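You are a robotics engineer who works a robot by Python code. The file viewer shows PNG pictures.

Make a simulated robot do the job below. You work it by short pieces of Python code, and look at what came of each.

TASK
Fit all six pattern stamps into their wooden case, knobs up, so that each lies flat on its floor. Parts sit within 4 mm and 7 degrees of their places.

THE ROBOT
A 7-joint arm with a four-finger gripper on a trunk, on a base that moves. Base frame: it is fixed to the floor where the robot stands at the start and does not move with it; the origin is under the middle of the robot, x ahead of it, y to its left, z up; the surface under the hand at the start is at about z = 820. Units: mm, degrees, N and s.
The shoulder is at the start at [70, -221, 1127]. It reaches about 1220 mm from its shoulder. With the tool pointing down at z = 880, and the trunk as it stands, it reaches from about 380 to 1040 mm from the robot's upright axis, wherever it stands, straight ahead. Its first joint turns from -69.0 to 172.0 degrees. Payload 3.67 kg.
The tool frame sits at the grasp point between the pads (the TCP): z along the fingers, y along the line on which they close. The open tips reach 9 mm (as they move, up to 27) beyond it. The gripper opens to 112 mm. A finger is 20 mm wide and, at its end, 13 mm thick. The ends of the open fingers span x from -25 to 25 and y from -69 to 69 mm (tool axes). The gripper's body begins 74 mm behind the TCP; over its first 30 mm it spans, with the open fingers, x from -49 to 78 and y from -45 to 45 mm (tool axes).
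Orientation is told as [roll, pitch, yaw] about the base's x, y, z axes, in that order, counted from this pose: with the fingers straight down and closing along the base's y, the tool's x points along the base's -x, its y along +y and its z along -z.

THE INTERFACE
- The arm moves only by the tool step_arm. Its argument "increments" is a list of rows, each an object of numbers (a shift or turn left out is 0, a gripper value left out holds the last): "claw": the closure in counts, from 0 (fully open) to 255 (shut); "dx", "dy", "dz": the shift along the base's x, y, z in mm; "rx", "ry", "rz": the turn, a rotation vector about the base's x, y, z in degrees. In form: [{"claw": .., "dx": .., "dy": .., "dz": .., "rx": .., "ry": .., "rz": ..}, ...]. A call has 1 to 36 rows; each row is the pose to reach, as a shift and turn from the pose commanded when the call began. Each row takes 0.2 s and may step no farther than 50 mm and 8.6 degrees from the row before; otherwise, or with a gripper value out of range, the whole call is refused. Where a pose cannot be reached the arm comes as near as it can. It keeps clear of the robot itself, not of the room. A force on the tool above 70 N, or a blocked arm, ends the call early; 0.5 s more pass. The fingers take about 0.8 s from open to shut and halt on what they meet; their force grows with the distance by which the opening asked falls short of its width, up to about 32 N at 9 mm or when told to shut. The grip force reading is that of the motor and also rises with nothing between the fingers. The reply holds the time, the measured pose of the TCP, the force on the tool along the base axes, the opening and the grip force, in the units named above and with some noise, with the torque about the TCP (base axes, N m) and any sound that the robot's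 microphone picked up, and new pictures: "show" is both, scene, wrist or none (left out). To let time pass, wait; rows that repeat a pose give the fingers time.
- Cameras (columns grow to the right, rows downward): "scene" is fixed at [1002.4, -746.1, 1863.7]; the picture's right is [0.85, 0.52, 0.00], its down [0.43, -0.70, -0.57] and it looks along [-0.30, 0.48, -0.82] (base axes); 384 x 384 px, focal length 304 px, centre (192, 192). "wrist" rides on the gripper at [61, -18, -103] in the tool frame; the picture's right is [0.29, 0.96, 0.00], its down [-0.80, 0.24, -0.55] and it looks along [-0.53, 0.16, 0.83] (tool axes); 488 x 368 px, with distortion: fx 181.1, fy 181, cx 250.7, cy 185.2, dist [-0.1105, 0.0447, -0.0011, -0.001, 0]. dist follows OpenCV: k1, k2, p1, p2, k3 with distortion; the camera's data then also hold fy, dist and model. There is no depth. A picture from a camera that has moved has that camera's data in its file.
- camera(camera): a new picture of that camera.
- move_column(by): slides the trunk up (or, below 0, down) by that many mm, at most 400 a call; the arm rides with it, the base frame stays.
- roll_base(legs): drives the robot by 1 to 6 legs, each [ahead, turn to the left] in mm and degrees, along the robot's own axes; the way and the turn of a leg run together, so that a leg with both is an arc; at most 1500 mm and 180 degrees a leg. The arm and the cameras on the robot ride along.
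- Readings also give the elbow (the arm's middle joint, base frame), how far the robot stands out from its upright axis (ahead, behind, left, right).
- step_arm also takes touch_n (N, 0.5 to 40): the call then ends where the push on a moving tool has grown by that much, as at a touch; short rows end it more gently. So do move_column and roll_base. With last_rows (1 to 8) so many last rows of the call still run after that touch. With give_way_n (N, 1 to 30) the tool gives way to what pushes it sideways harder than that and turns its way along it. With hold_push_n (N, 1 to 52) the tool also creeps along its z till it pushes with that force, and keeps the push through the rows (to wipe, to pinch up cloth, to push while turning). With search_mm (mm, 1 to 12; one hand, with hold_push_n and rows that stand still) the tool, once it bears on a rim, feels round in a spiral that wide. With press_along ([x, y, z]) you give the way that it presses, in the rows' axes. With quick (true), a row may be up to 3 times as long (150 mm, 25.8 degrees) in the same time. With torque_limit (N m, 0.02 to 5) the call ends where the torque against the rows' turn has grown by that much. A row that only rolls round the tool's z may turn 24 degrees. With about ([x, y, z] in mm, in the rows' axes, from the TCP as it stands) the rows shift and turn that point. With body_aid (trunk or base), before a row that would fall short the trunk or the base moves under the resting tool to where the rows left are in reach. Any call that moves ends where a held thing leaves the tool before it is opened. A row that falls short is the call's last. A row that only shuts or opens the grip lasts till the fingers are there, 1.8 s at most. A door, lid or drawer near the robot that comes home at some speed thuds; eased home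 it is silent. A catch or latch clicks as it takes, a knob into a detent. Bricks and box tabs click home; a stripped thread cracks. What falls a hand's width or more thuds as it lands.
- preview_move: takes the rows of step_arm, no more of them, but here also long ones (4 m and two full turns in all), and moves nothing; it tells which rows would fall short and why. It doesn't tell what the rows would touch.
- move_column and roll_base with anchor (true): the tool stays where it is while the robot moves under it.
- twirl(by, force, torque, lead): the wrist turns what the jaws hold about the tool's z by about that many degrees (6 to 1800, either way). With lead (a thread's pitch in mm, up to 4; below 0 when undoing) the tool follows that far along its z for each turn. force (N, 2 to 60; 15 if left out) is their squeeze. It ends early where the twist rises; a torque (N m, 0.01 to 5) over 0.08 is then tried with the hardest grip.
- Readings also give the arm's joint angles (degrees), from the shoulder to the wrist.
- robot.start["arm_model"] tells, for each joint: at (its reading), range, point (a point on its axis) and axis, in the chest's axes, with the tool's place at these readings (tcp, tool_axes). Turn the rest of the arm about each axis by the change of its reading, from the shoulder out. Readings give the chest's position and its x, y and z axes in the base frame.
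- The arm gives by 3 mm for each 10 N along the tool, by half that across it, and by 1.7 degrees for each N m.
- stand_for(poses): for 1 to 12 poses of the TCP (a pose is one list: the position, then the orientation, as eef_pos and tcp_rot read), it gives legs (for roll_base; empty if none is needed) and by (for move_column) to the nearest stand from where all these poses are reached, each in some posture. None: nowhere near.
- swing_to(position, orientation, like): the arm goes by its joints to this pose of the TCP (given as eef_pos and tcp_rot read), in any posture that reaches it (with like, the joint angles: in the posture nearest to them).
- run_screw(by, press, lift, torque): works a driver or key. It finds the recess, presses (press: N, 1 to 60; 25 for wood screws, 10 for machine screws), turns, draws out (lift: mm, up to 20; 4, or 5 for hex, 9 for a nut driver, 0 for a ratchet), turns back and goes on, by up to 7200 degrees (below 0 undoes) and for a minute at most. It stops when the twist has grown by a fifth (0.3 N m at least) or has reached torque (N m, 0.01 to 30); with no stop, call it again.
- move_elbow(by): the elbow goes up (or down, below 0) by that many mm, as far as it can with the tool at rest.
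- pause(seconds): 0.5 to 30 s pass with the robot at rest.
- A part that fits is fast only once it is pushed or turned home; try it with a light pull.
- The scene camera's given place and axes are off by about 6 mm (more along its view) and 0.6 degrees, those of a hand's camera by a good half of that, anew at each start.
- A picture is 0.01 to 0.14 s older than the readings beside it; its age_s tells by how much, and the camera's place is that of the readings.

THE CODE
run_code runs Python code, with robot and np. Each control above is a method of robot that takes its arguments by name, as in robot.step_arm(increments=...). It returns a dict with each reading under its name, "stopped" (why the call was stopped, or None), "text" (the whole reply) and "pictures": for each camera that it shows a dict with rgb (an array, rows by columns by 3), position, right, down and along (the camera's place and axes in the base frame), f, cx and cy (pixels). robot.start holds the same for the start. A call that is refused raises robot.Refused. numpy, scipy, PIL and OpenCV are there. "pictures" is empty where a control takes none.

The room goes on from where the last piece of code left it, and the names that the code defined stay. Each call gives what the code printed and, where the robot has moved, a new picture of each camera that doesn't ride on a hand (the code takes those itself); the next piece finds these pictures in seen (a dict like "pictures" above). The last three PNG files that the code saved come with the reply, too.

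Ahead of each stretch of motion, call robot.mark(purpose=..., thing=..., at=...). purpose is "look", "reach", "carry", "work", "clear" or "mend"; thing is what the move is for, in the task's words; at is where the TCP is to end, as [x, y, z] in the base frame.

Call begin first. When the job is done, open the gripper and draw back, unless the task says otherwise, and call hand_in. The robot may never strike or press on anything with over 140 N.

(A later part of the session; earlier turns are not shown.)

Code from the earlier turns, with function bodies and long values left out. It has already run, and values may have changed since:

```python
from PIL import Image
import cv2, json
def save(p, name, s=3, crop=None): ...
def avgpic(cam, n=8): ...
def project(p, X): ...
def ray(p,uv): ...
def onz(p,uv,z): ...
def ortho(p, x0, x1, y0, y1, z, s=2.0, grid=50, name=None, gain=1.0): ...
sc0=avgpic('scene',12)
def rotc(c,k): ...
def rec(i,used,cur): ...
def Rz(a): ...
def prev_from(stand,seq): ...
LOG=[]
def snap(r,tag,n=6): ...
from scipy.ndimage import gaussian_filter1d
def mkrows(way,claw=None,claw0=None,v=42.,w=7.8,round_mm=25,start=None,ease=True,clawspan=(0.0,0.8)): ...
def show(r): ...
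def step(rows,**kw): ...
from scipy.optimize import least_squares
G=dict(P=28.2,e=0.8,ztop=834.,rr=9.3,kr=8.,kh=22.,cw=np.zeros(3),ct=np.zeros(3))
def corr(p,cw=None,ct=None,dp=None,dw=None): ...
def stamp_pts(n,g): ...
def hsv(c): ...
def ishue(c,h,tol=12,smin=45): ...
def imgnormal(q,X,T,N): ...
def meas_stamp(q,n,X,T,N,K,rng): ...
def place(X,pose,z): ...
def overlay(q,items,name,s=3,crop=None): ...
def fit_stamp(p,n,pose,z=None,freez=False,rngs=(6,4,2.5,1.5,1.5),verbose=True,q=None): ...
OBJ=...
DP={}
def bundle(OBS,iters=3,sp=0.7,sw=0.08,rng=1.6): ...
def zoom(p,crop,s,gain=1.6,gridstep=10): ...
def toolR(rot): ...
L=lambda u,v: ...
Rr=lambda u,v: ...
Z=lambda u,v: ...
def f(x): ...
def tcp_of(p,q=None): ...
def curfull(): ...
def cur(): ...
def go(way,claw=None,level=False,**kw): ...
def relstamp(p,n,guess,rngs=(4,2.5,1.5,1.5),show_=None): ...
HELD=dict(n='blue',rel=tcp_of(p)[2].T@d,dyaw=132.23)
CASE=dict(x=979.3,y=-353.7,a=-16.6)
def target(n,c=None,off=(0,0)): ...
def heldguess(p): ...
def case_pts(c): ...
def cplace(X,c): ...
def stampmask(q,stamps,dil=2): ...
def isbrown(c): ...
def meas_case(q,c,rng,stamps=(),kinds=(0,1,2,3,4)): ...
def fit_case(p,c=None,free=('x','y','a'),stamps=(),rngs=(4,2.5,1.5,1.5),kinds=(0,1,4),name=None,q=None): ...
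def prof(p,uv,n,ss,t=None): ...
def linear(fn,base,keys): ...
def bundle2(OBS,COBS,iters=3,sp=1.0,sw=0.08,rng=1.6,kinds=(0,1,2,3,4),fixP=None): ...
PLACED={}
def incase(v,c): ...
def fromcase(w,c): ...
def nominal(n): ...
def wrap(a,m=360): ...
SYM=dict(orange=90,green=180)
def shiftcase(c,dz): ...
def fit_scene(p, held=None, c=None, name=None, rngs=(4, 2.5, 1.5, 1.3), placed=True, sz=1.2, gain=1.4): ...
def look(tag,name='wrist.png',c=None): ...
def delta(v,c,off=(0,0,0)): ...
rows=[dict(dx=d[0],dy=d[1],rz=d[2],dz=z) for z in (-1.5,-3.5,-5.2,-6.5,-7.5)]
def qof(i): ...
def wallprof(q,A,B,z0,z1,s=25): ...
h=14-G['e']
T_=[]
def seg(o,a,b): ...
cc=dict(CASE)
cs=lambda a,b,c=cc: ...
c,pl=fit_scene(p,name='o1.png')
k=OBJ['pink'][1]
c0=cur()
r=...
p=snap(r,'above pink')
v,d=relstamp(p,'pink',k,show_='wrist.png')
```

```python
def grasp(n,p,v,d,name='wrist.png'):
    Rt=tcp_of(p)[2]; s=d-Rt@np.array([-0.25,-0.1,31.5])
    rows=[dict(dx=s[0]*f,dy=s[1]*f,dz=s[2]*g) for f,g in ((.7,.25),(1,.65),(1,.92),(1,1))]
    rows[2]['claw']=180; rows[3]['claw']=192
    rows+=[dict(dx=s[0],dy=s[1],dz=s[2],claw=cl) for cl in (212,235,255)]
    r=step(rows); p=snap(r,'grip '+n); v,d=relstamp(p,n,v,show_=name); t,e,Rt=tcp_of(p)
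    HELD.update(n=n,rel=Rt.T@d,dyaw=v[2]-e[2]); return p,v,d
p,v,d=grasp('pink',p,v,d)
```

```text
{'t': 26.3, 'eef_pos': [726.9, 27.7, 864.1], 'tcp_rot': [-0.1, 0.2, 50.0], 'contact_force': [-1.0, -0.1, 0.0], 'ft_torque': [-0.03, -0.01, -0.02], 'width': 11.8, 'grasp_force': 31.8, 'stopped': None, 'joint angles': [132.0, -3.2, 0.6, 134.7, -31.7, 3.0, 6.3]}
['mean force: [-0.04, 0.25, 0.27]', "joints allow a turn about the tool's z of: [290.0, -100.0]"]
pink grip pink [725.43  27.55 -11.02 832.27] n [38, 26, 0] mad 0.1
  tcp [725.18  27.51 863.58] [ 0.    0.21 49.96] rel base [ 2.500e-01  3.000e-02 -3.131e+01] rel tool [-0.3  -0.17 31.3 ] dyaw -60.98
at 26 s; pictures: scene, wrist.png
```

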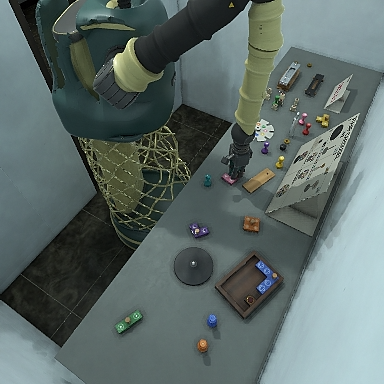

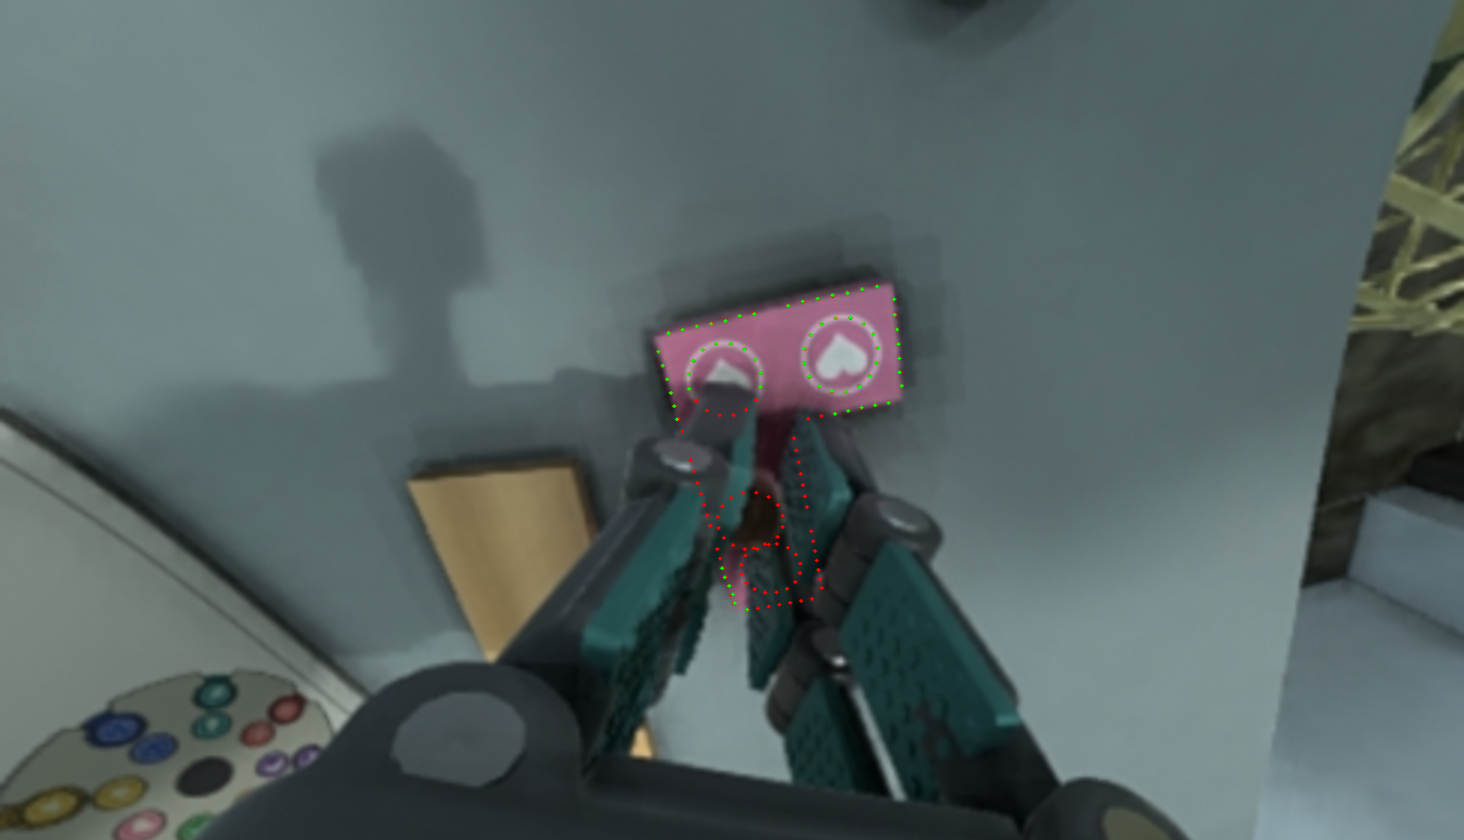

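```python
CASE.update(x=976.2,y=-352.5,a=-17.1)
def place_pose(n,off,yaw_near):
    w=fromcase(nominal(n)+np.array(off),CASE); m=SYM.get(n,360); yaw=yaw_near+wrap(w[2]-HELD['dyaw']-yaw_near,m)
    xy=w[:2]-(toolR([0,0,yaw])@HELD['rel'])[:2]; return xy,yaw
xy,yaw=place_pose('pink',(0.2,-1,0),-48); print(xy,yaw); c0=cur()
robot.mark(purpose='carry',thing='pink pattern stamp',at=[xy[0],xy[1],875])
r=go([(c0[0],c0[1],920,c0[3]),(830,-150,940,5),(xy[0]-8,xy[1]+8,928,yaw),(xy[0],xy[1],897,yaw)])
p,v,c,pl=look('pink over case')
```

```text
[ 974.98247101 -308.91745636] -46.118933507844076
{'t': 30.2, 'eef_pos': [976.2, -309.5, 899.0], 'tcp_rot': [0.0, 0.3, -46.2], 'contact_force': [0.4, -0.7, -0.4], 'ft_torque': [-0.01, 0.0, 0.01], 'width': 10.9, 'grasp_force': 32.2, 'stopped': None, 'joint angles': [135.4, 29.2, -23.4, 104.3, -5.2, -24.4, 36.0]}
["joints allow a turn about the tool's z of: [190.0, -260.0]"]
tcp_c [ 979.01 -308.12  896.86] [-3.000e-02  3.000e-01 -4.621e+01] err [ 4.03  0.8  -0.14]
pink pink over case [ 978.99 -308.25 -106.67  865.71] n [24, 27, 0] mad 0.08
  tcp [ 979.01 -308.12  896.86] [-3.000e-02  3.000e-01 -4.621e+01] rel base [-2.000e-02 -1.300e-01 -3.115e+01] rel tool [-0.25 -0.09 31.15] dyaw -60.46
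case [ 9.7899e+02 -3.5326e+02 -1.7270e+01 -3.3000e-01] sd [0.36 0.16 0.15 0.14] n [26, 36, 0]
   blue off nominal [ 0.53  0.75 -0.07] n 22
   HELD pink off nominal [0.64 0.99 0.59] top over rim 24.92
at 30 s; pictures: scene, wrist.png
```

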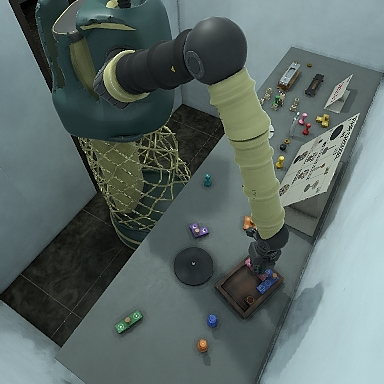

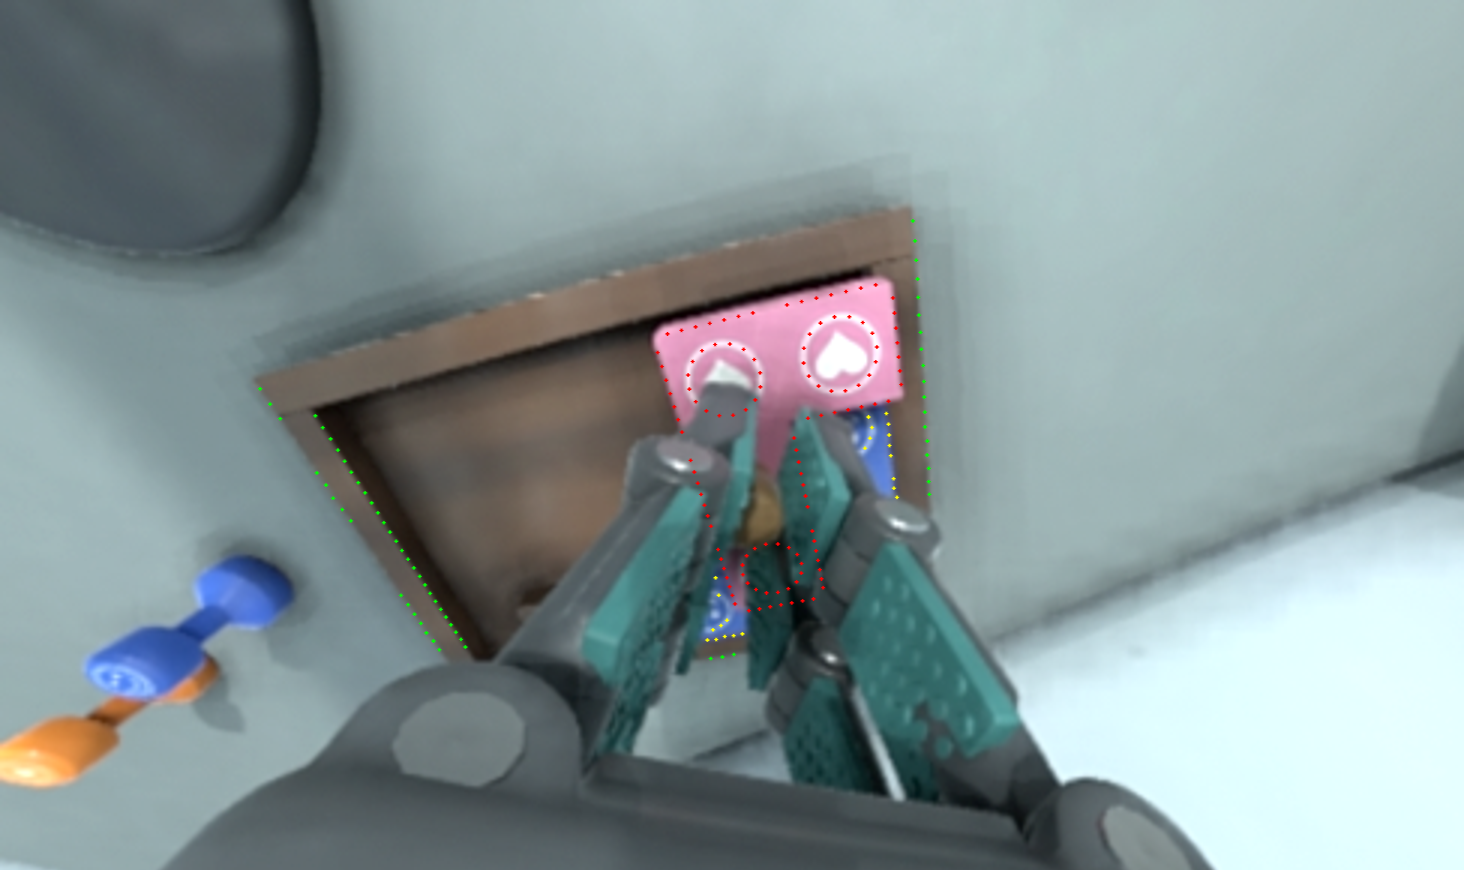

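```python
CASE['zt']=818.6
def meas_case(q,c,rng,stamps=(),kinds=(0,1,2,3,4)):
    X,T,N,K=case_pts(c); R=Rz(c['a']); Xl=X; X=cplace(X,c); T=T@R.T; N=N@R.T
    uv,nn,ok,sc=imgnormal(q,X,T,N); h=.1; ss=np.arange(-rng-2.5,rng+2.5+1e-6,h)
    uv=np.where(ok[:,None],uv,50.); nn=np.nan_to_num(nn)
    face=((q['position']-X)*N).sum(1); hgt=q['position'][2]-X[:,2]
    vis=np.abs(face)/hgt*sc
    ok&=np.isin(K,kinds)
    ok&=np.where(K==2,(face<0)&(vis*12>4),True)&np.where(K==3,(face>0),True)
    ok&=np.where(K==0,(face<0)|(vis*12<3),True)&np.where(K==1,(face<0)|(vis*22>4),True)
    ok&=~((K%2==0)&(K<4)&(Xl[:,0]>50)&(np.abs(Xl[:,1]+42)<np.where(K==0,18,32)))
    if stamps:
        m=stampmask(q,stamps); ok&=m[np.clip(uv[:,1].astype(int),0,m.shape[0]-1),np.clip(uv[:,0].astype(int),0,m.shape[1]-1)]==0
    pr=prof(q,uv,nn,ss); gr=np.linalg.norm(gaussian_filter1d(pr,4,axis=1,order=1),axis=2)/h
    ye=gaussian_filter1d(pr[...,1]-pr[...,2]*.8,3,axis=1)
    sco=np.where((K==4)[:,None],ye-ye.min(1,keepdims=True),gr)
    s2=np.where(np.abs(ss)<=rng,sco*np.exp(-.5*(ss/(rng*1.3))**2),-1); j=s2.argmax(1); I=np.arange(len(j))
    for _ in range(8):
        j=np.clip(j+(sco[I,np.clip(j+1,0,len(ss)-1)]>sco[I,j])-1*(sco[I,np.clip(j-1,0,len(ss)-1)]>sco[I,j]),20,len(ss)-21)
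    ok&=(np.abs(ss[j])<rng)&(sco[I,j]>np.where(K==4,20,6))
    cin=pr[I,j-18]; cout=pr[I,j+18]
    ok&=np.where(K==0,isbrown(cout),True)&np.where(K==1,isbrown(cin),True)&np.where(K==2,isbrown(cout),True)&np.where(K==3,isbrown(cin)&~isbrown(cout),True)
    ok&=np.where(K==4,ishue(pr[I,j],23,9,70),True)
    return uv+nn*ss[j][:,None],nn,ok,K
_mc=meas_case
meas_case=lambda q,c,rng,stamps=(),kinds=(0,1,2,3,4): _mc(q,c,rng,stamps,tuple(kinds)+(3,))
c,pl=fit_scene(p,p['held'],c={**CASE,'x':c['x'],'y':c['y']},name='wrist.png')
```

```text
case [ 9.7898e+02 -3.5321e+02 -1.7140e+01 -3.1000e-01] sd [0.06 0.1  0.06 0.13] n [67, 37, 0]
   blue off nominal [ 0.59  0.71 -0.08] n 22
   HELD pink off nominal [0.76 0.96 0.47] top over rim 24.9
at 30 s; pictures: wrist.png
```

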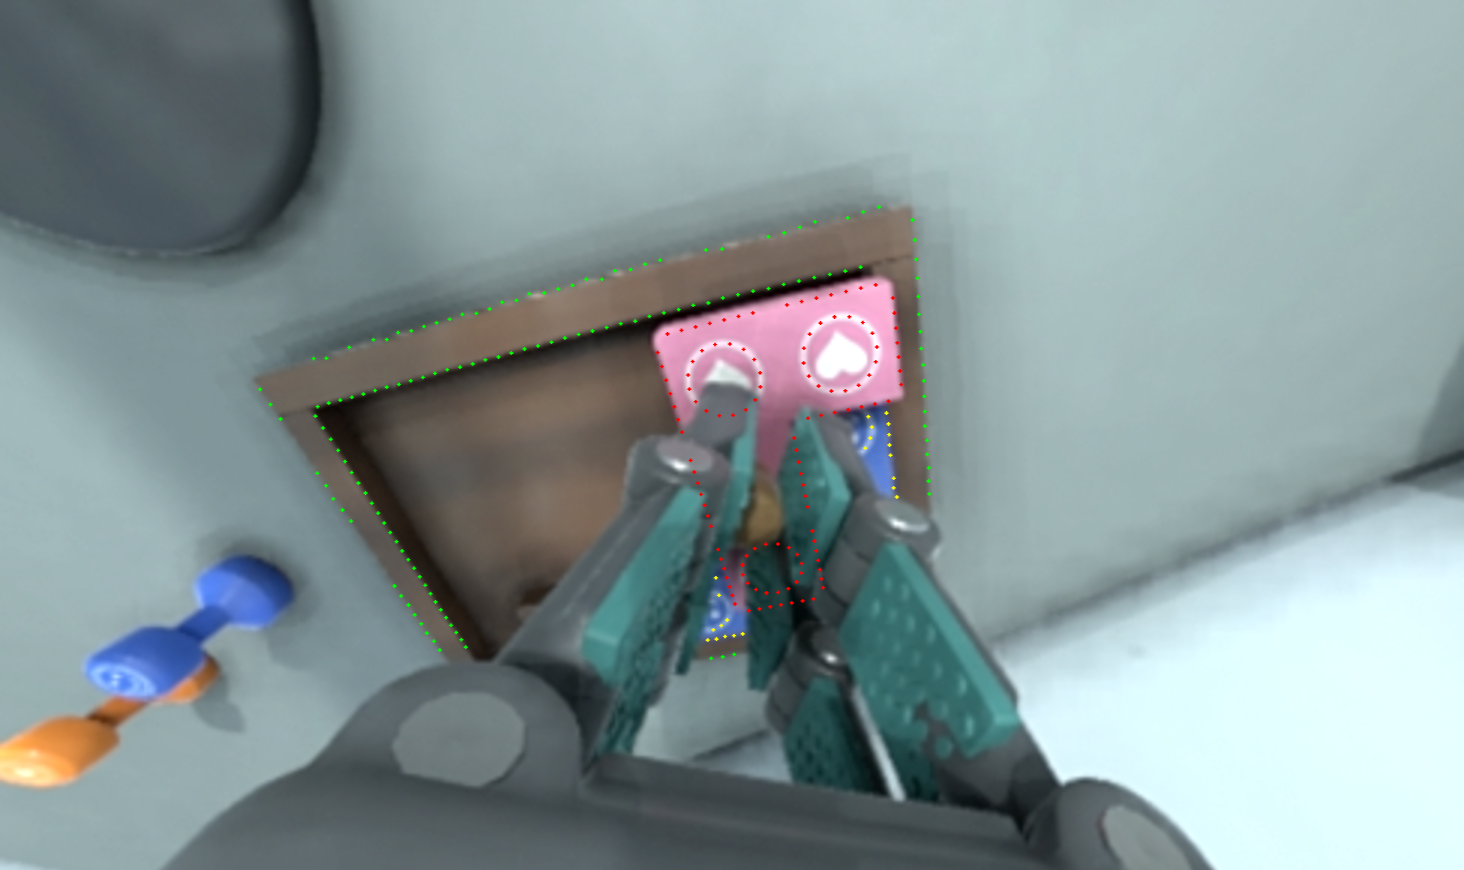

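```python
def lower(v,c,off,top,touch=3,stepmm=5.):
    d=delta(v,c,off); dz=-(v[3]-c['zr']-top); n=max(2,int(np.ceil(abs(dz)/stepmm)))
    rows=[dict(dx=d[0],dy=d[1],rz=d[2],dz=dz*(k+.5)/(n+.5) if k else dz*.5/(n+.5)) for k in range(n+1)]
    print('move',d.round(2),round(dz,2)); return step(rows,touch_n=touch)
CASE.update(x=c['x'],y=c['y'],a=c['a'])
r=lower(v,c,(0.2,-0.6,0),8)
p,v,c,pl=look('pink half in')
```

```text
move [-0.99 -1.33 -0.47] -16.9
{'t': 32.5, 'eef_pos': [975.8, -308.7, 881.9], 'tcp_rot': [0.0, 0.3, -46.2], 'contact_force': [0.4, -0.6, -0.3], 'ft_torque': [0.0, 0.04, -0.03], 'width': 10.9, 'grasp_force': 32.2, 'stopped': None, 'joint angles': [133.7, 29.9, -22.8, 103.9, -5.1, -23.2, 35.7]}
["joints allow a turn about the tool's z of: [190.0, -260.0]"]
pink pink half in [ 976.24 -309.84 -106.85  850.85] n [36, 27, 0] mad 0.11
  tcp [ 976.5  -309.6   881.94] [ 2.000e-02  2.500e-01 -4.608e+01] rel base [ -0.26  -0.24 -31.09] rel tool [-0.13 -0.36 31.09] dyaw -60.77
case [ 978.11 -353.82  -17.15    1.71] sd [0.07 0.09 0.08 0.11] n [49, 40, 0]
   blue off nominal [ 0.64  0.75 -0.12] n 32
   HELD pink off nominal [-0.75 -0.52  0.3 ] top over rim 8.01
at 32 s; pictures: scene, wrist.png
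```

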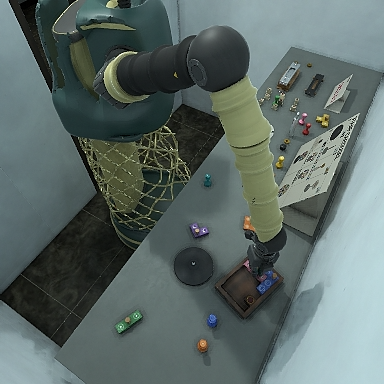

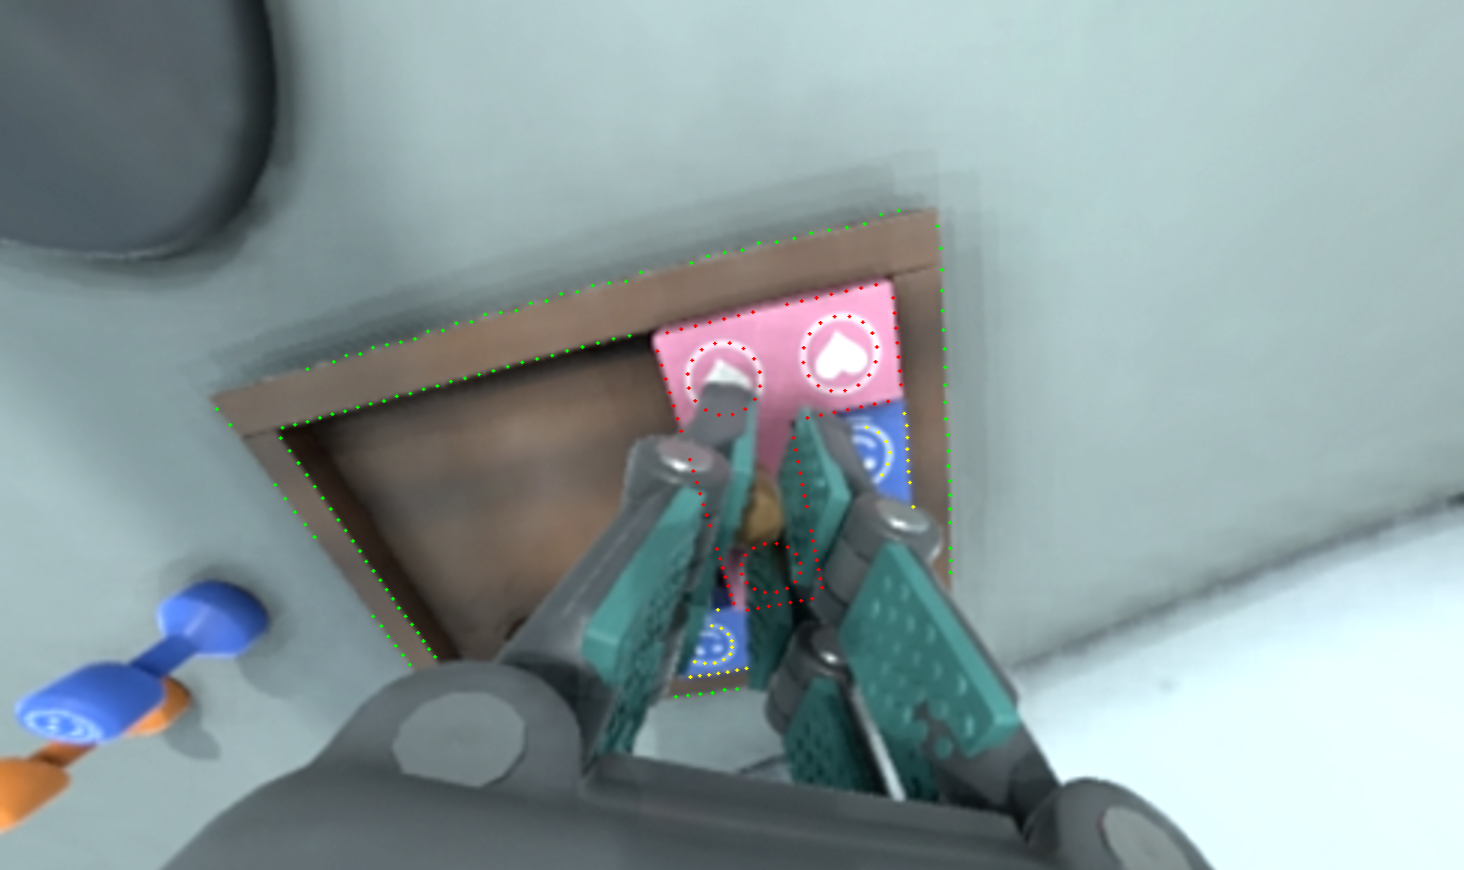

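```python
CASE.update(x=c['x'],y=c['y'],a=c['a'])
r=lower(v,c,(0.1,0.7,0),1.2,stepmm=2.)
p,v,c,pl=look('pink down')
```

```text
move [ 1.17  0.92 -0.3 ] -6.81
{'t': 34.1, 'eef_pos': [976.5, -307.4, 876.2], 'tcp_rot': [-0.2, 0.3, -46.7], 'contact_force': [-0.8, -1.8, -0.6], 'ft_torque': [-0.06, 0.02, 0.04], 'width': 10.9, 'grasp_force': 31.5, 'stopped': "stopped in row 5: the force on the tool changed by as much as was asked; the commanded pose now lies on the row's line, as far along as the tool got", 'joint angles': [133.1, 29.7, -22.6, 103.8, -4.7, -23.0, 36.2]}
["joints allow a turn about the tool's z of: [190.0, -260.0]", "stopped in row 5: the force on the tool changed by as much as was asked; the commanded pose now lies on the row's line, as far along as the tool got"]
pink pink down [ 978.25 -308.5  -107.3   845.12] n [36, 27, 0] mad 0.11
  tcp [ 978.5  -308.22  876.25] [ -0.16   0.27 -46.7 ] rel base [ -0.26  -0.28 -31.13] rel tool [-0.18 -0.29 31.13] dyaw -60.6
case [ 9.7921e+02 -3.5370e+02 -1.7370e+01  3.1000e-01] sd [0.07 0.09 0.08 0.11] n [48, 38, 0]
   blue off nominal [ 0.6   0.59 -0.16] n 34
   HELD pink off nominal [-0.42  0.85  0.07] top over rim 3.69
at 34 s; pictures: scene, wrist.png
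```

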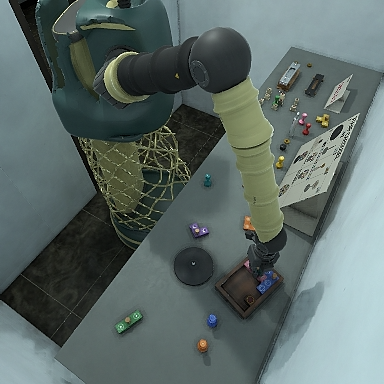

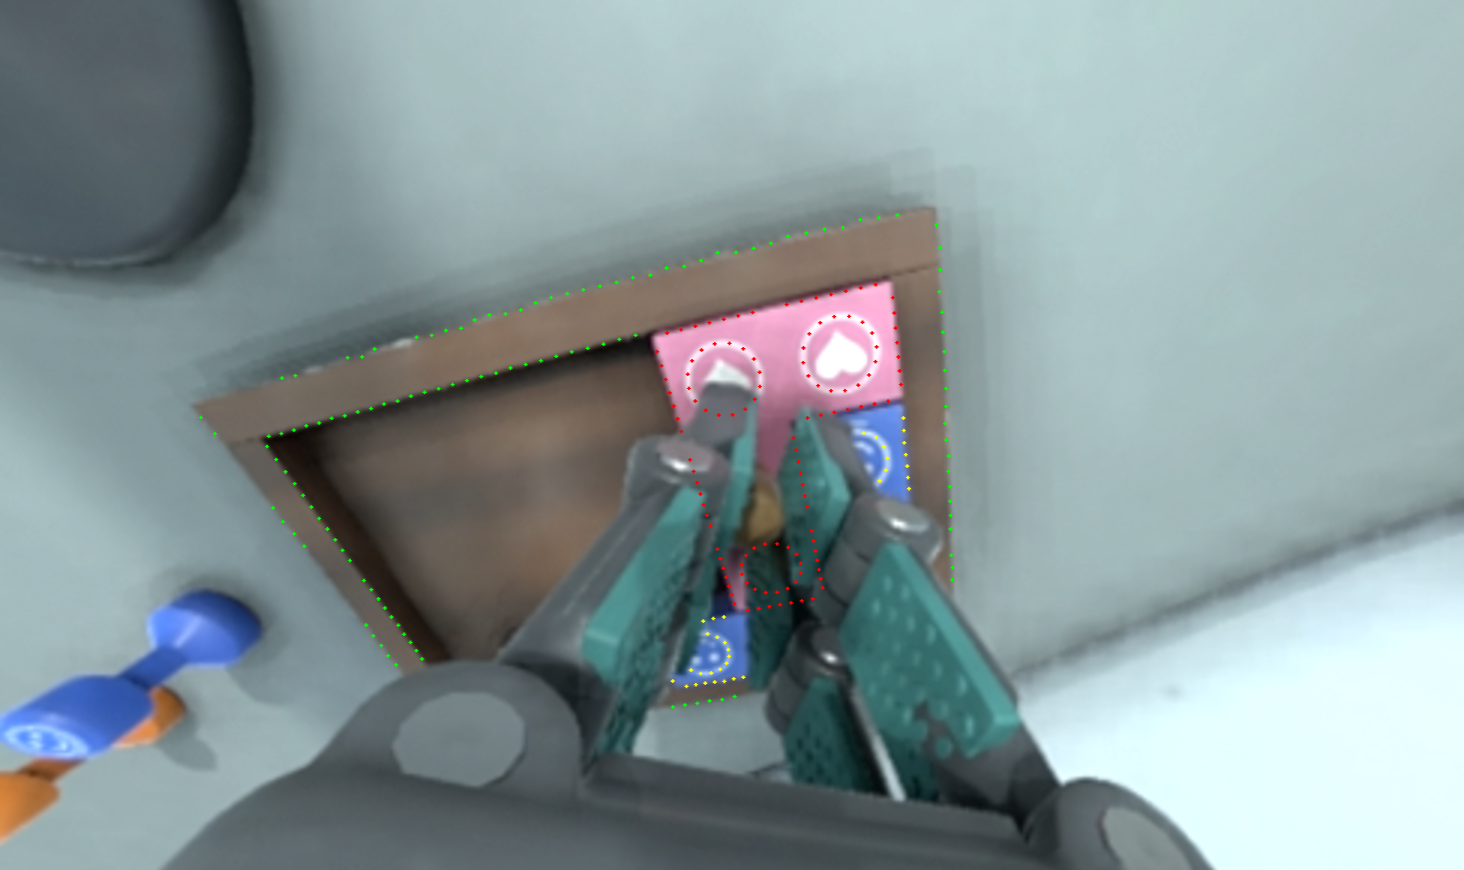

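```python
CASE.update(x=c['x'],y=c['y'],a=c['a']); PLACED['blue']=nominal('blue')+[0.55,0.68,-0.14]
VP=v.copy(); CP=dict(c)
# knob tops in the first scene picture (from the rectified view at z=830, tiles 3 px/mm)
def tile2uv(cx,cy,u,v_): return project(sc0,np.array([cx-70+v_/3,cy-70+u/3,830.]))
kz=G['ztop']+G['kh']
corrs=[(tile2uv(745,-285,641-420,193),[729.8,-285.5,kz]),(tile2uv(795,-115,1102-840,260),[797.1,-107.9,kz]),(tile2uv(903,-146,250,628-420),[885.3,-140.8,kz]),(tile2uv(735,20,705-420,645-420),[726.7,29.5,kz])]
cc=dict(CASE); cc.update(x=977.4,y=-352.6,a=-17.1)
for uv,(a,b) in (((443,95),(-68.3,96.3)),((90,410),(-68.3,-96.3)),((710,345),(68.3,96.3)),((352,697),(68.3,-96.3))):
    corrs.append((np.array([205+uv[0]/9,240+uv[1]/9]),cplace(np.array([[a,b,841.1]]),cc)[0]))
def tri(rs):
    A=0;b=0
    for o,d in rs: d=d/np.linalg.norm(d); M=np.eye(3)-np.outer(d,d); A=A+M; b=b+M@o
    return np.linalg.solve(A,b)
hub=tri([(qof(0)['position'],ray(qof(0),np.array([1092,514])/2.5)),(qof(1)['position'],ray(qof(1),np.array([981,345])/2.5))]); print('hub',hub)
corrs.append((project(sc0,np.array([450+432/1.7,-100+763/1.7,832.])),hub))
f=lambda x: np.r_[np.concatenate([(project(corr(sc0,x[:3],x[3:]),np.array(X))-uv)/.3 for uv,X in corrs]),x[:3]/.6,x[3:]/7]
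so=least_squares(f,np.zeros(6)); print(so.x.round(2),(so.fun[:-6]*.3).round(1)); SCX=so.x; SC=corr(sc0,SCX[:3],SCX[3:])
g=onz(SC,tile2uv(720,-680,239,190),kz); y=onz(SC,tile2uv(960,560,1170-840,655-420),kz); print(g,y)
vg,_=fit_stamp(sc0,'green',[g[0],g[1],68],q=SC,rngs=(1.5,1.2,1.2)); vy,(a,b)=fit_stamp(sc0,'yellow',[y[0],y[1],13],q=SC,rngs=(1.5,1.2,1.2))
overlay(sc0,[(a,(255,0,0))],'o1.png',12,crop=(280,95,350,150))
print('rod top',tri([(qof(0)['position'],ray(qof(0),np.array([1113,717])/2.5)),(SC['position'],ray(SC,np.array([895,341])/3.))]))
print('small card',onz(SC,np.array([974,325])/3.,819),onz(SC,np.array([1018,339])/3.,819))
d_=ray(SC,np.array([1028,285])/3.); print(SC['position']+d_*(660-SC['position'][1])/d_[1])
```

```text
hub [682.43571667 348.82121759 834.22236688]
[ 0.23 -0.67 -0.2   1.   -5.57 10.29] [ 0.5 -0.1 -0.1  0.  -0.2 -0.2 -0.1  0.3 -0.3 -0.3 -0.1 -0.3 -0.1  0.2
  0.4  0.3  0.1  0. ]
[ 706.63559831 -666.18185069  852.73907456] [943.7444864  571.205812   852.73907456]
green None [ 707.41 -666.64   67.56  832.37] n [47, 31, 16] mad 0.1
yellow None [941.54 573.11  11.89 832.37] n [67, 26, 16] mad 0.21
rod top [833.36345548 392.89866948 956.47669368]
small card [908.80243872 673.21226152 819.        ] [983.14650584 677.07867338 819.        ]
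[960.45665586 660.         930.46263064]
at 34 s; pictures: o1.png
```

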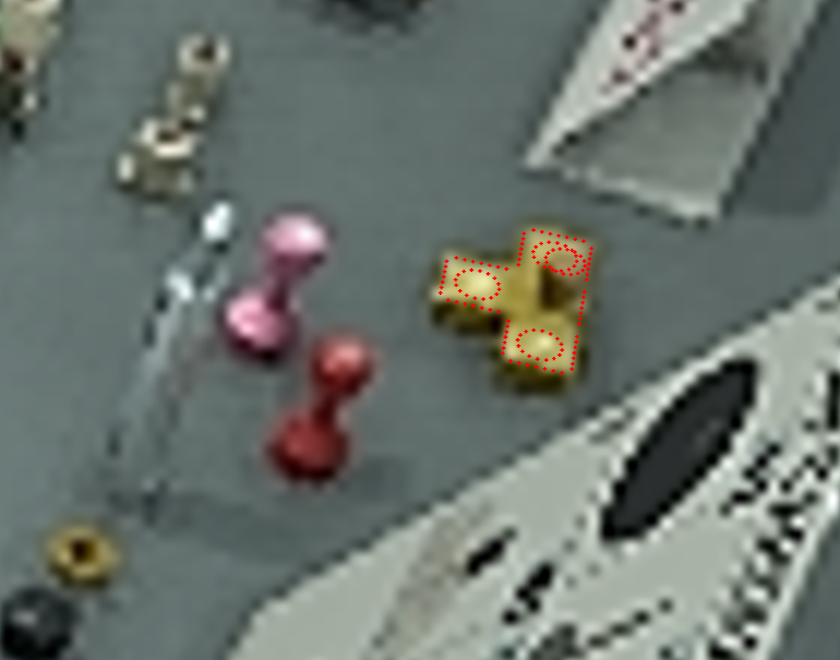

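```python
OBJ['yellow']=['yellow',list(vy[:3])]; OBJ['green']=['green',list(vg[:3])]
def release(v,c,shift=(0,0),claw=198,dz=-0.6):
    n=HELD['n']; s=Rz(c['a'])[:2,:2]@np.array(shift,float); t=cur()
    robot.mark(purpose='clear',thing=n+' pattern stamp',at=[t[0],t[1],920])
    r=step([dict(dx=s[0],dy=s[1],dz=dz,claw=236),dict(dx=s[0],dy=s[1],dz=dz,claw=212),dict(dx=s[0],dy=s[1],dz=dz,claw=claw)])
    p=snap(r,n+' released'); w=incase(v,c); w[:2]+=shift; w[2]=nominal(n)[2]+wrap(w[2]-nominal(n)[2],SYM.get(n,360)); PLACED[n]=w
    c,pl=fit_scene(p,name='o1.png'); return p,c,pl
k=OBJ['yellow'][1]; c0=cur()
way=[(c0[0],c0[1],925,c0[3]),(885,-120,1010,-42),(860,150,1040,-38),(885,450,1035,-35),(k[0],k[1],965,-35),(k[0],k[1],898,-35)]
print(robot.preview_move(increments=mkrows(way+[(k[0],k[1],862,-35)],v=44))['text'])
p,c,pl=release(VP,CP,(0,-0.1)); PLACED['pink']=pl['pink']
```

```text
every row is in reach
{'t': 35.2, 'eef_pos': [977.2, -307.4, 874.4], 'tcp_rot': [-0.1, 0.5, -46.8], 'contact_force': [0.6, 0.3, 0.4], 'ft_torque': [0.0, 0.01, 0.01], 'width': 25.2, 'grasp_force': 0.1, 'stopped': None, 'joint angles': [132.9, 29.8, -22.4, 103.6, -4.7, -23.1, 36.1]}
['mean force: [0.17, -0.19, -0.36]', "joints allow a turn about the tool's z of: [190.0, -260.0]"]
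case [ 9.7754e+02 -3.5292e+02 -1.7190e+01 -4.0000e-02] sd [0.06 0.09 0.07 0.1 ] n [54, 41, 0]
   blue off nominal [ 0.77  0.63 -0.22] n 58
   pink off nominal [0.35 0.56 0.81] n 84
at 35 s; pictures: scene, o1.png
```

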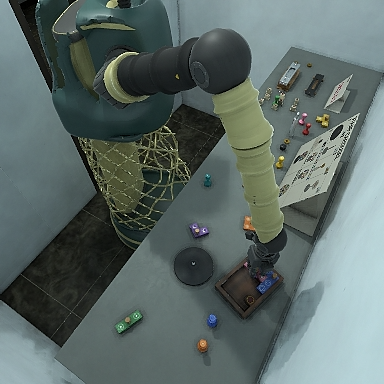

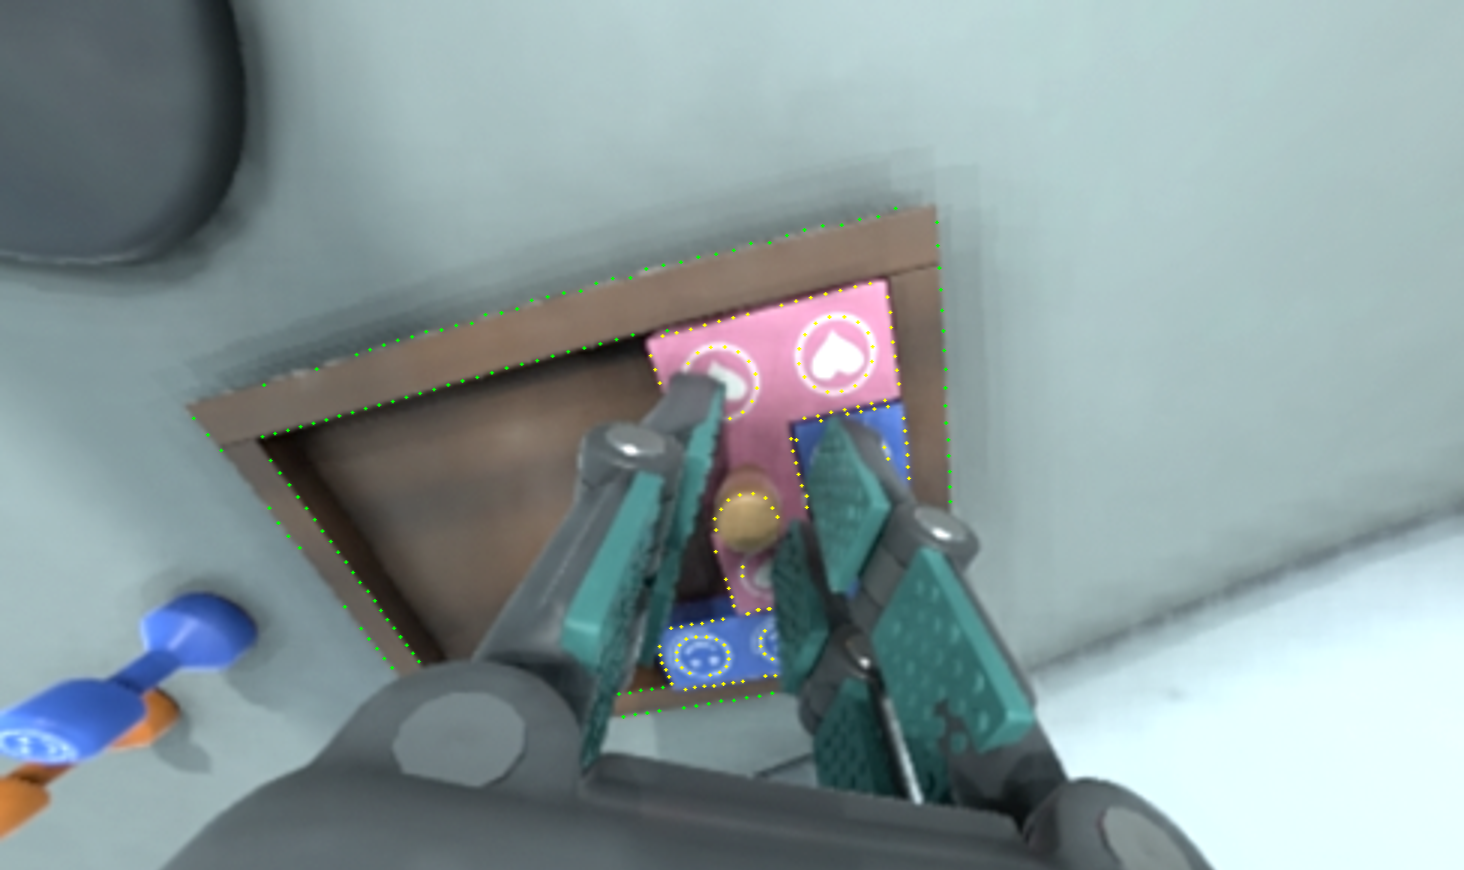

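```python
robot.mark(purpose='reach',thing='yellow pattern stamp',at=[k[0],k[1],864])
c0=cur(); way[0]=(c0[0],c0[1],925,c0[3])
r=go(way,claw=172,clawspan=(0.2,0.6),v=44)
p=snap(r,'above yellow'); kk=k
v,d=relstamp(p,'yellow',k,rngs=(8,6,4,2.5,1.5,1.5),show_='wrist.png')
```

```text
{'t': 41.7, 'eef_pos': [941.0, 573.1, 899.1], 'tcp_rot': [0.0, 0.0, -35.1], 'contact_force': [-0.2, -0.5, 0.1], 'ft_torque': [-0.02, 0.05, 0.0], 'width': 35.5, 'grasp_force': 0.0, 'stopped': None, 'joint angles': [104.3, -18.9, 27.3, 47.9, -25.7, -59.4, 95.5]}
["joints allow a turn about the tool's z of: [80.0, -280.0]"]
tcp_c [942.59 573.04 899.31] [  0.04   0.09 -35.08] err [ 1.05 -0.07  1.31]
yellow above yellow [943.4  570.26  11.72 833.75] n [48, 34, 0] mad 0.1
  tcp [942.59 573.04 899.31] [  0.04   0.09 -35.08] rel base [  0.81  -2.78 -65.57] rel tool [-2.37 -1.86 65.56] dyaw 46.81
at 42 s; pictures: scene, wrist.png
```

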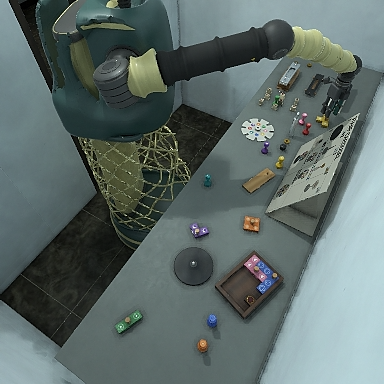

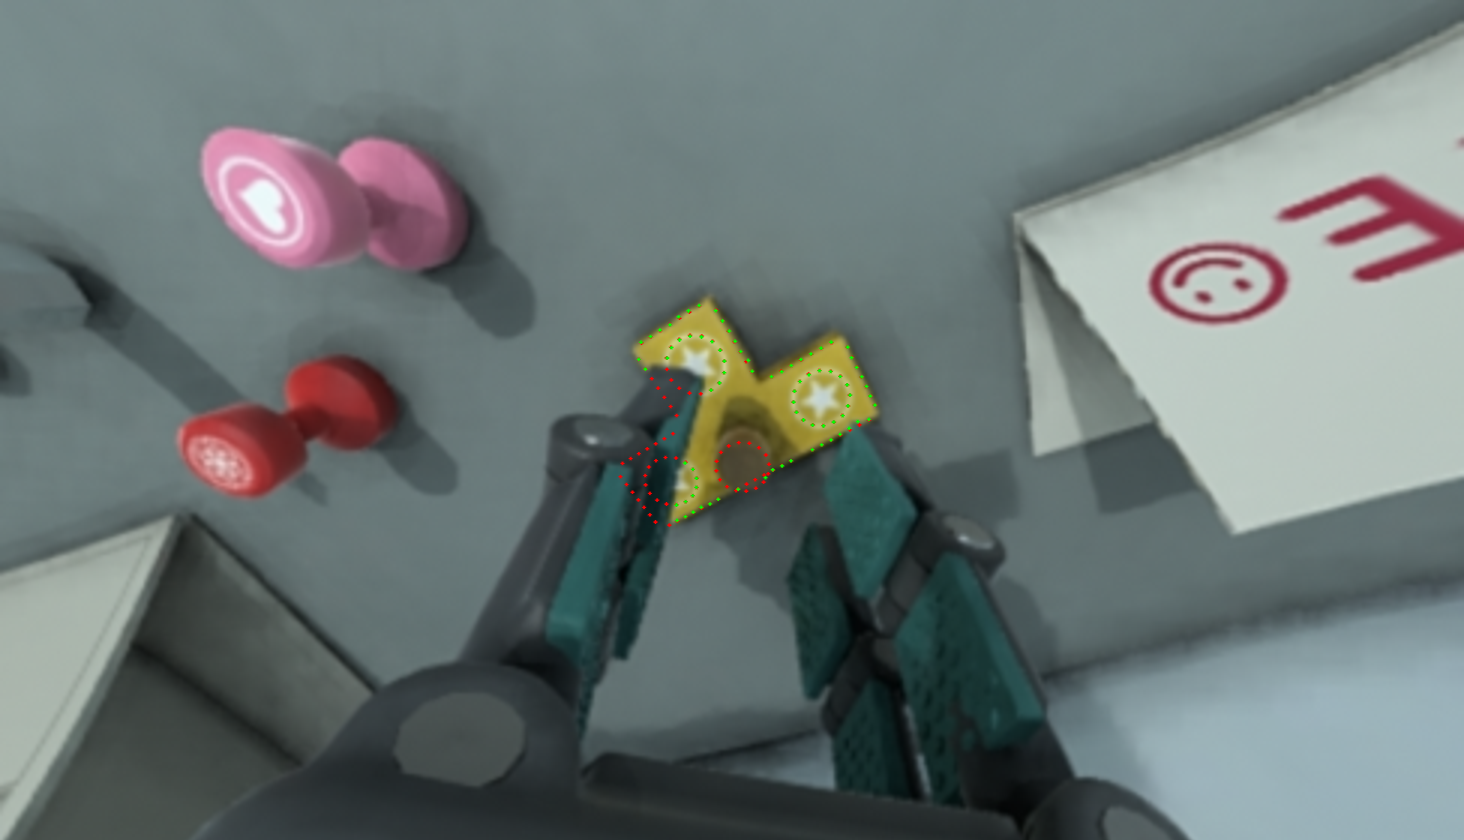

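```python
p,v,d=grasp('yellow',p,v,d)
xy,yaw=place_pose('yellow',(-1.0,0.3,0),115); print(xy,yaw); c0=cur()
way=[(c0[0],c0[1],965,c0[3]),(885,450,1040,-20),(860,150,1045,25),(880,-140,1010,75),(xy[0]-15,xy[1]+25,935,yaw),(xy[0],xy[1],925,yaw),(xy[0],xy[1],895,yaw)]
rows=mkrows(way,v=44); print(len(rows)); print(robot.preview_move(increments=rows)['text'])
```

```text
{'t': 44.0, 'eef_pos': [942.2, 570.6, 866.4], 'tcp_rot': [-0.1, 0.2, -35.1], 'contact_force': [1.4, 0.1, 0.4], 'ft_torque': [0.02, 0.01, 0.01], 'width': 11.5, 'grasp_force': 31.8, 'stopped': None, 'joint angles': [101.2, -18.8, 27.4, 46.4, -27.5, -58.4, 95.8]}
['mean force: [-0.04, -0.13, -0.07]', "joints allow a turn about the tool's z of: [80.0, -280.0]"]
yellow grip yellow [942.53 569.44  10.43 834.4 ] n [36, 18, 0] mad 0.19
  tcp [942.69 569.76 865.89] [ -0.17   0.23 -35.01] rel base [ -0.15  -0.32 -31.49] rel tool [-0.19 -0.25 31.49] dyaw 45.43
[ 987.38614009 -370.93918165] 117.19294281140006
29
every row is in reach
at 44 s; pictures: scene, wrist.png
```

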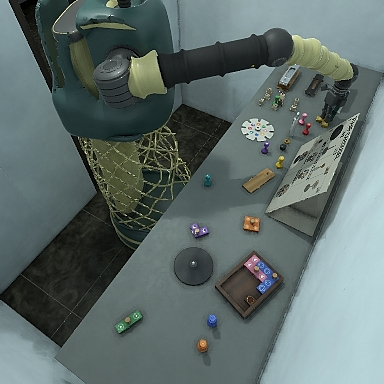

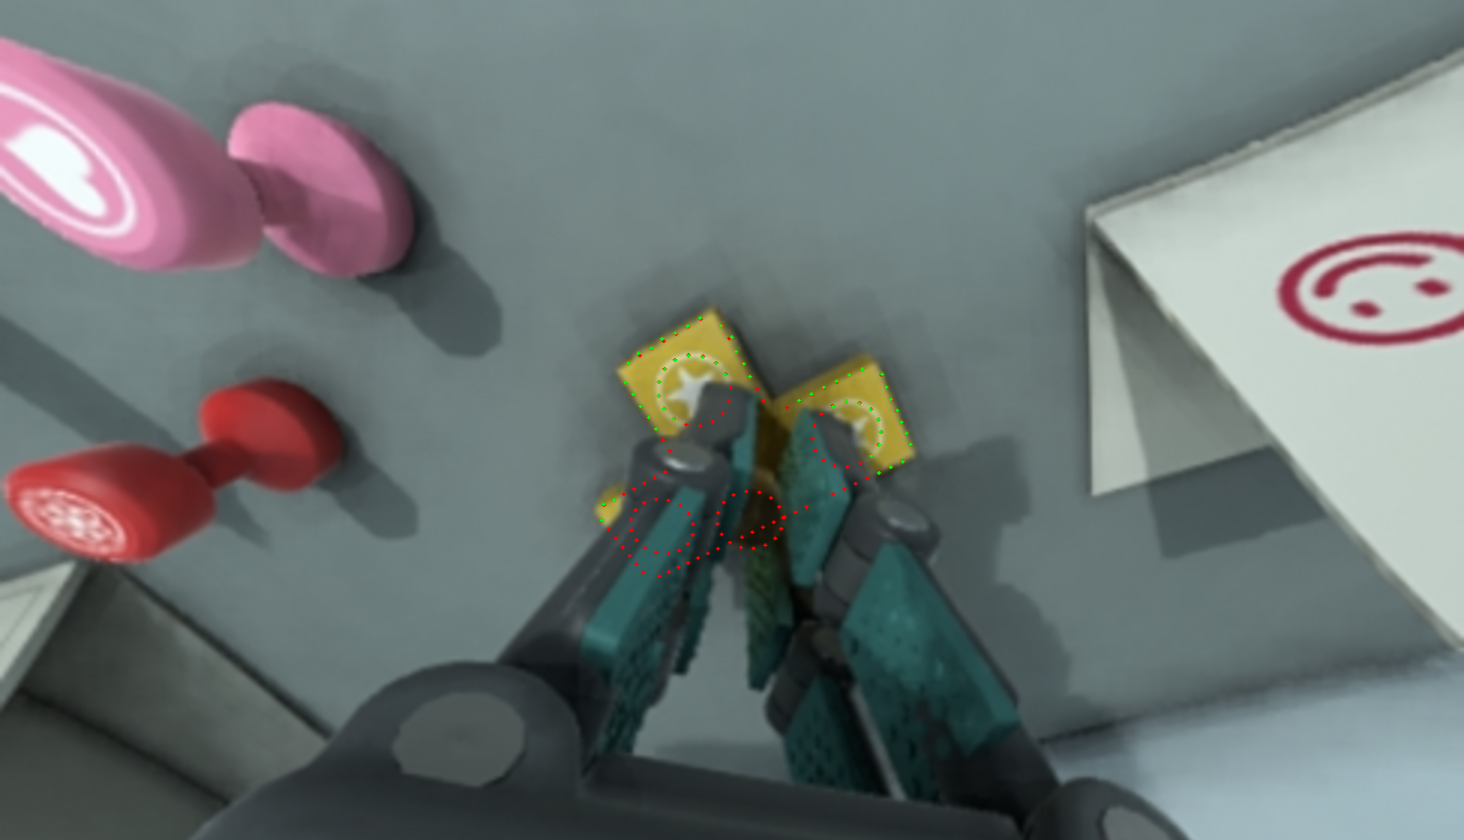

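```python
robot.mark(purpose='carry',thing='yellow pattern stamp',at=[xy[0],xy[1],875])
r=go(way,v=44)
p,v,c,pl=look('yellow over case')
```

```text
{'t': 50.3, 'eef_pos': [987.8, -372.9, 892.2], 'tcp_rot': [0.0, 0.4, 117.2], 'contact_force': [0.1, -0.2, -0.6], 'ft_torque': [-0.02, -0.05, -0.02], 'width': 11.5, 'grasp_force': 32.2, 'stopped': None, 'joint angles': [150.6, 73.0, 0.6, 101.0, -80.3, -58.8, -82.3]}
["joints allow a turn about the tool's z of: [360.0, -90.0]"]
tcp_c [ 987.43 -374.62  892.2 ] [  0.13   0.33 117.18] err [ 0.04 -3.68 -2.8 ]
yellow yellow over case [ 987.44 -374.32  162.56  860.63] n [21, 17, 0] mad 0.1
  tcp [ 987.43 -374.62  892.2 ] [  0.13   0.33 117.18] rel base [ 1.000e-02  3.000e-01 -3.157e+01] rel tool [-0.44 -0.22 31.57] dyaw 45.39
case [ 9.7617e+02 -3.5379e+02 -1.7160e+01  3.4000e-01] sd [0.09 0.07 0.07 0.14] n [29, 38, 14]
   blue off nominal [ 0.52  1.19 -0.04] n 100
   pink off nominal [0.39 0.82 0.91] n 36
   HELD yellow off nominal [ 2.82 -2.3  -0.27] top over rim 19.16
at 50 s; pictures: scene, wrist.png
```

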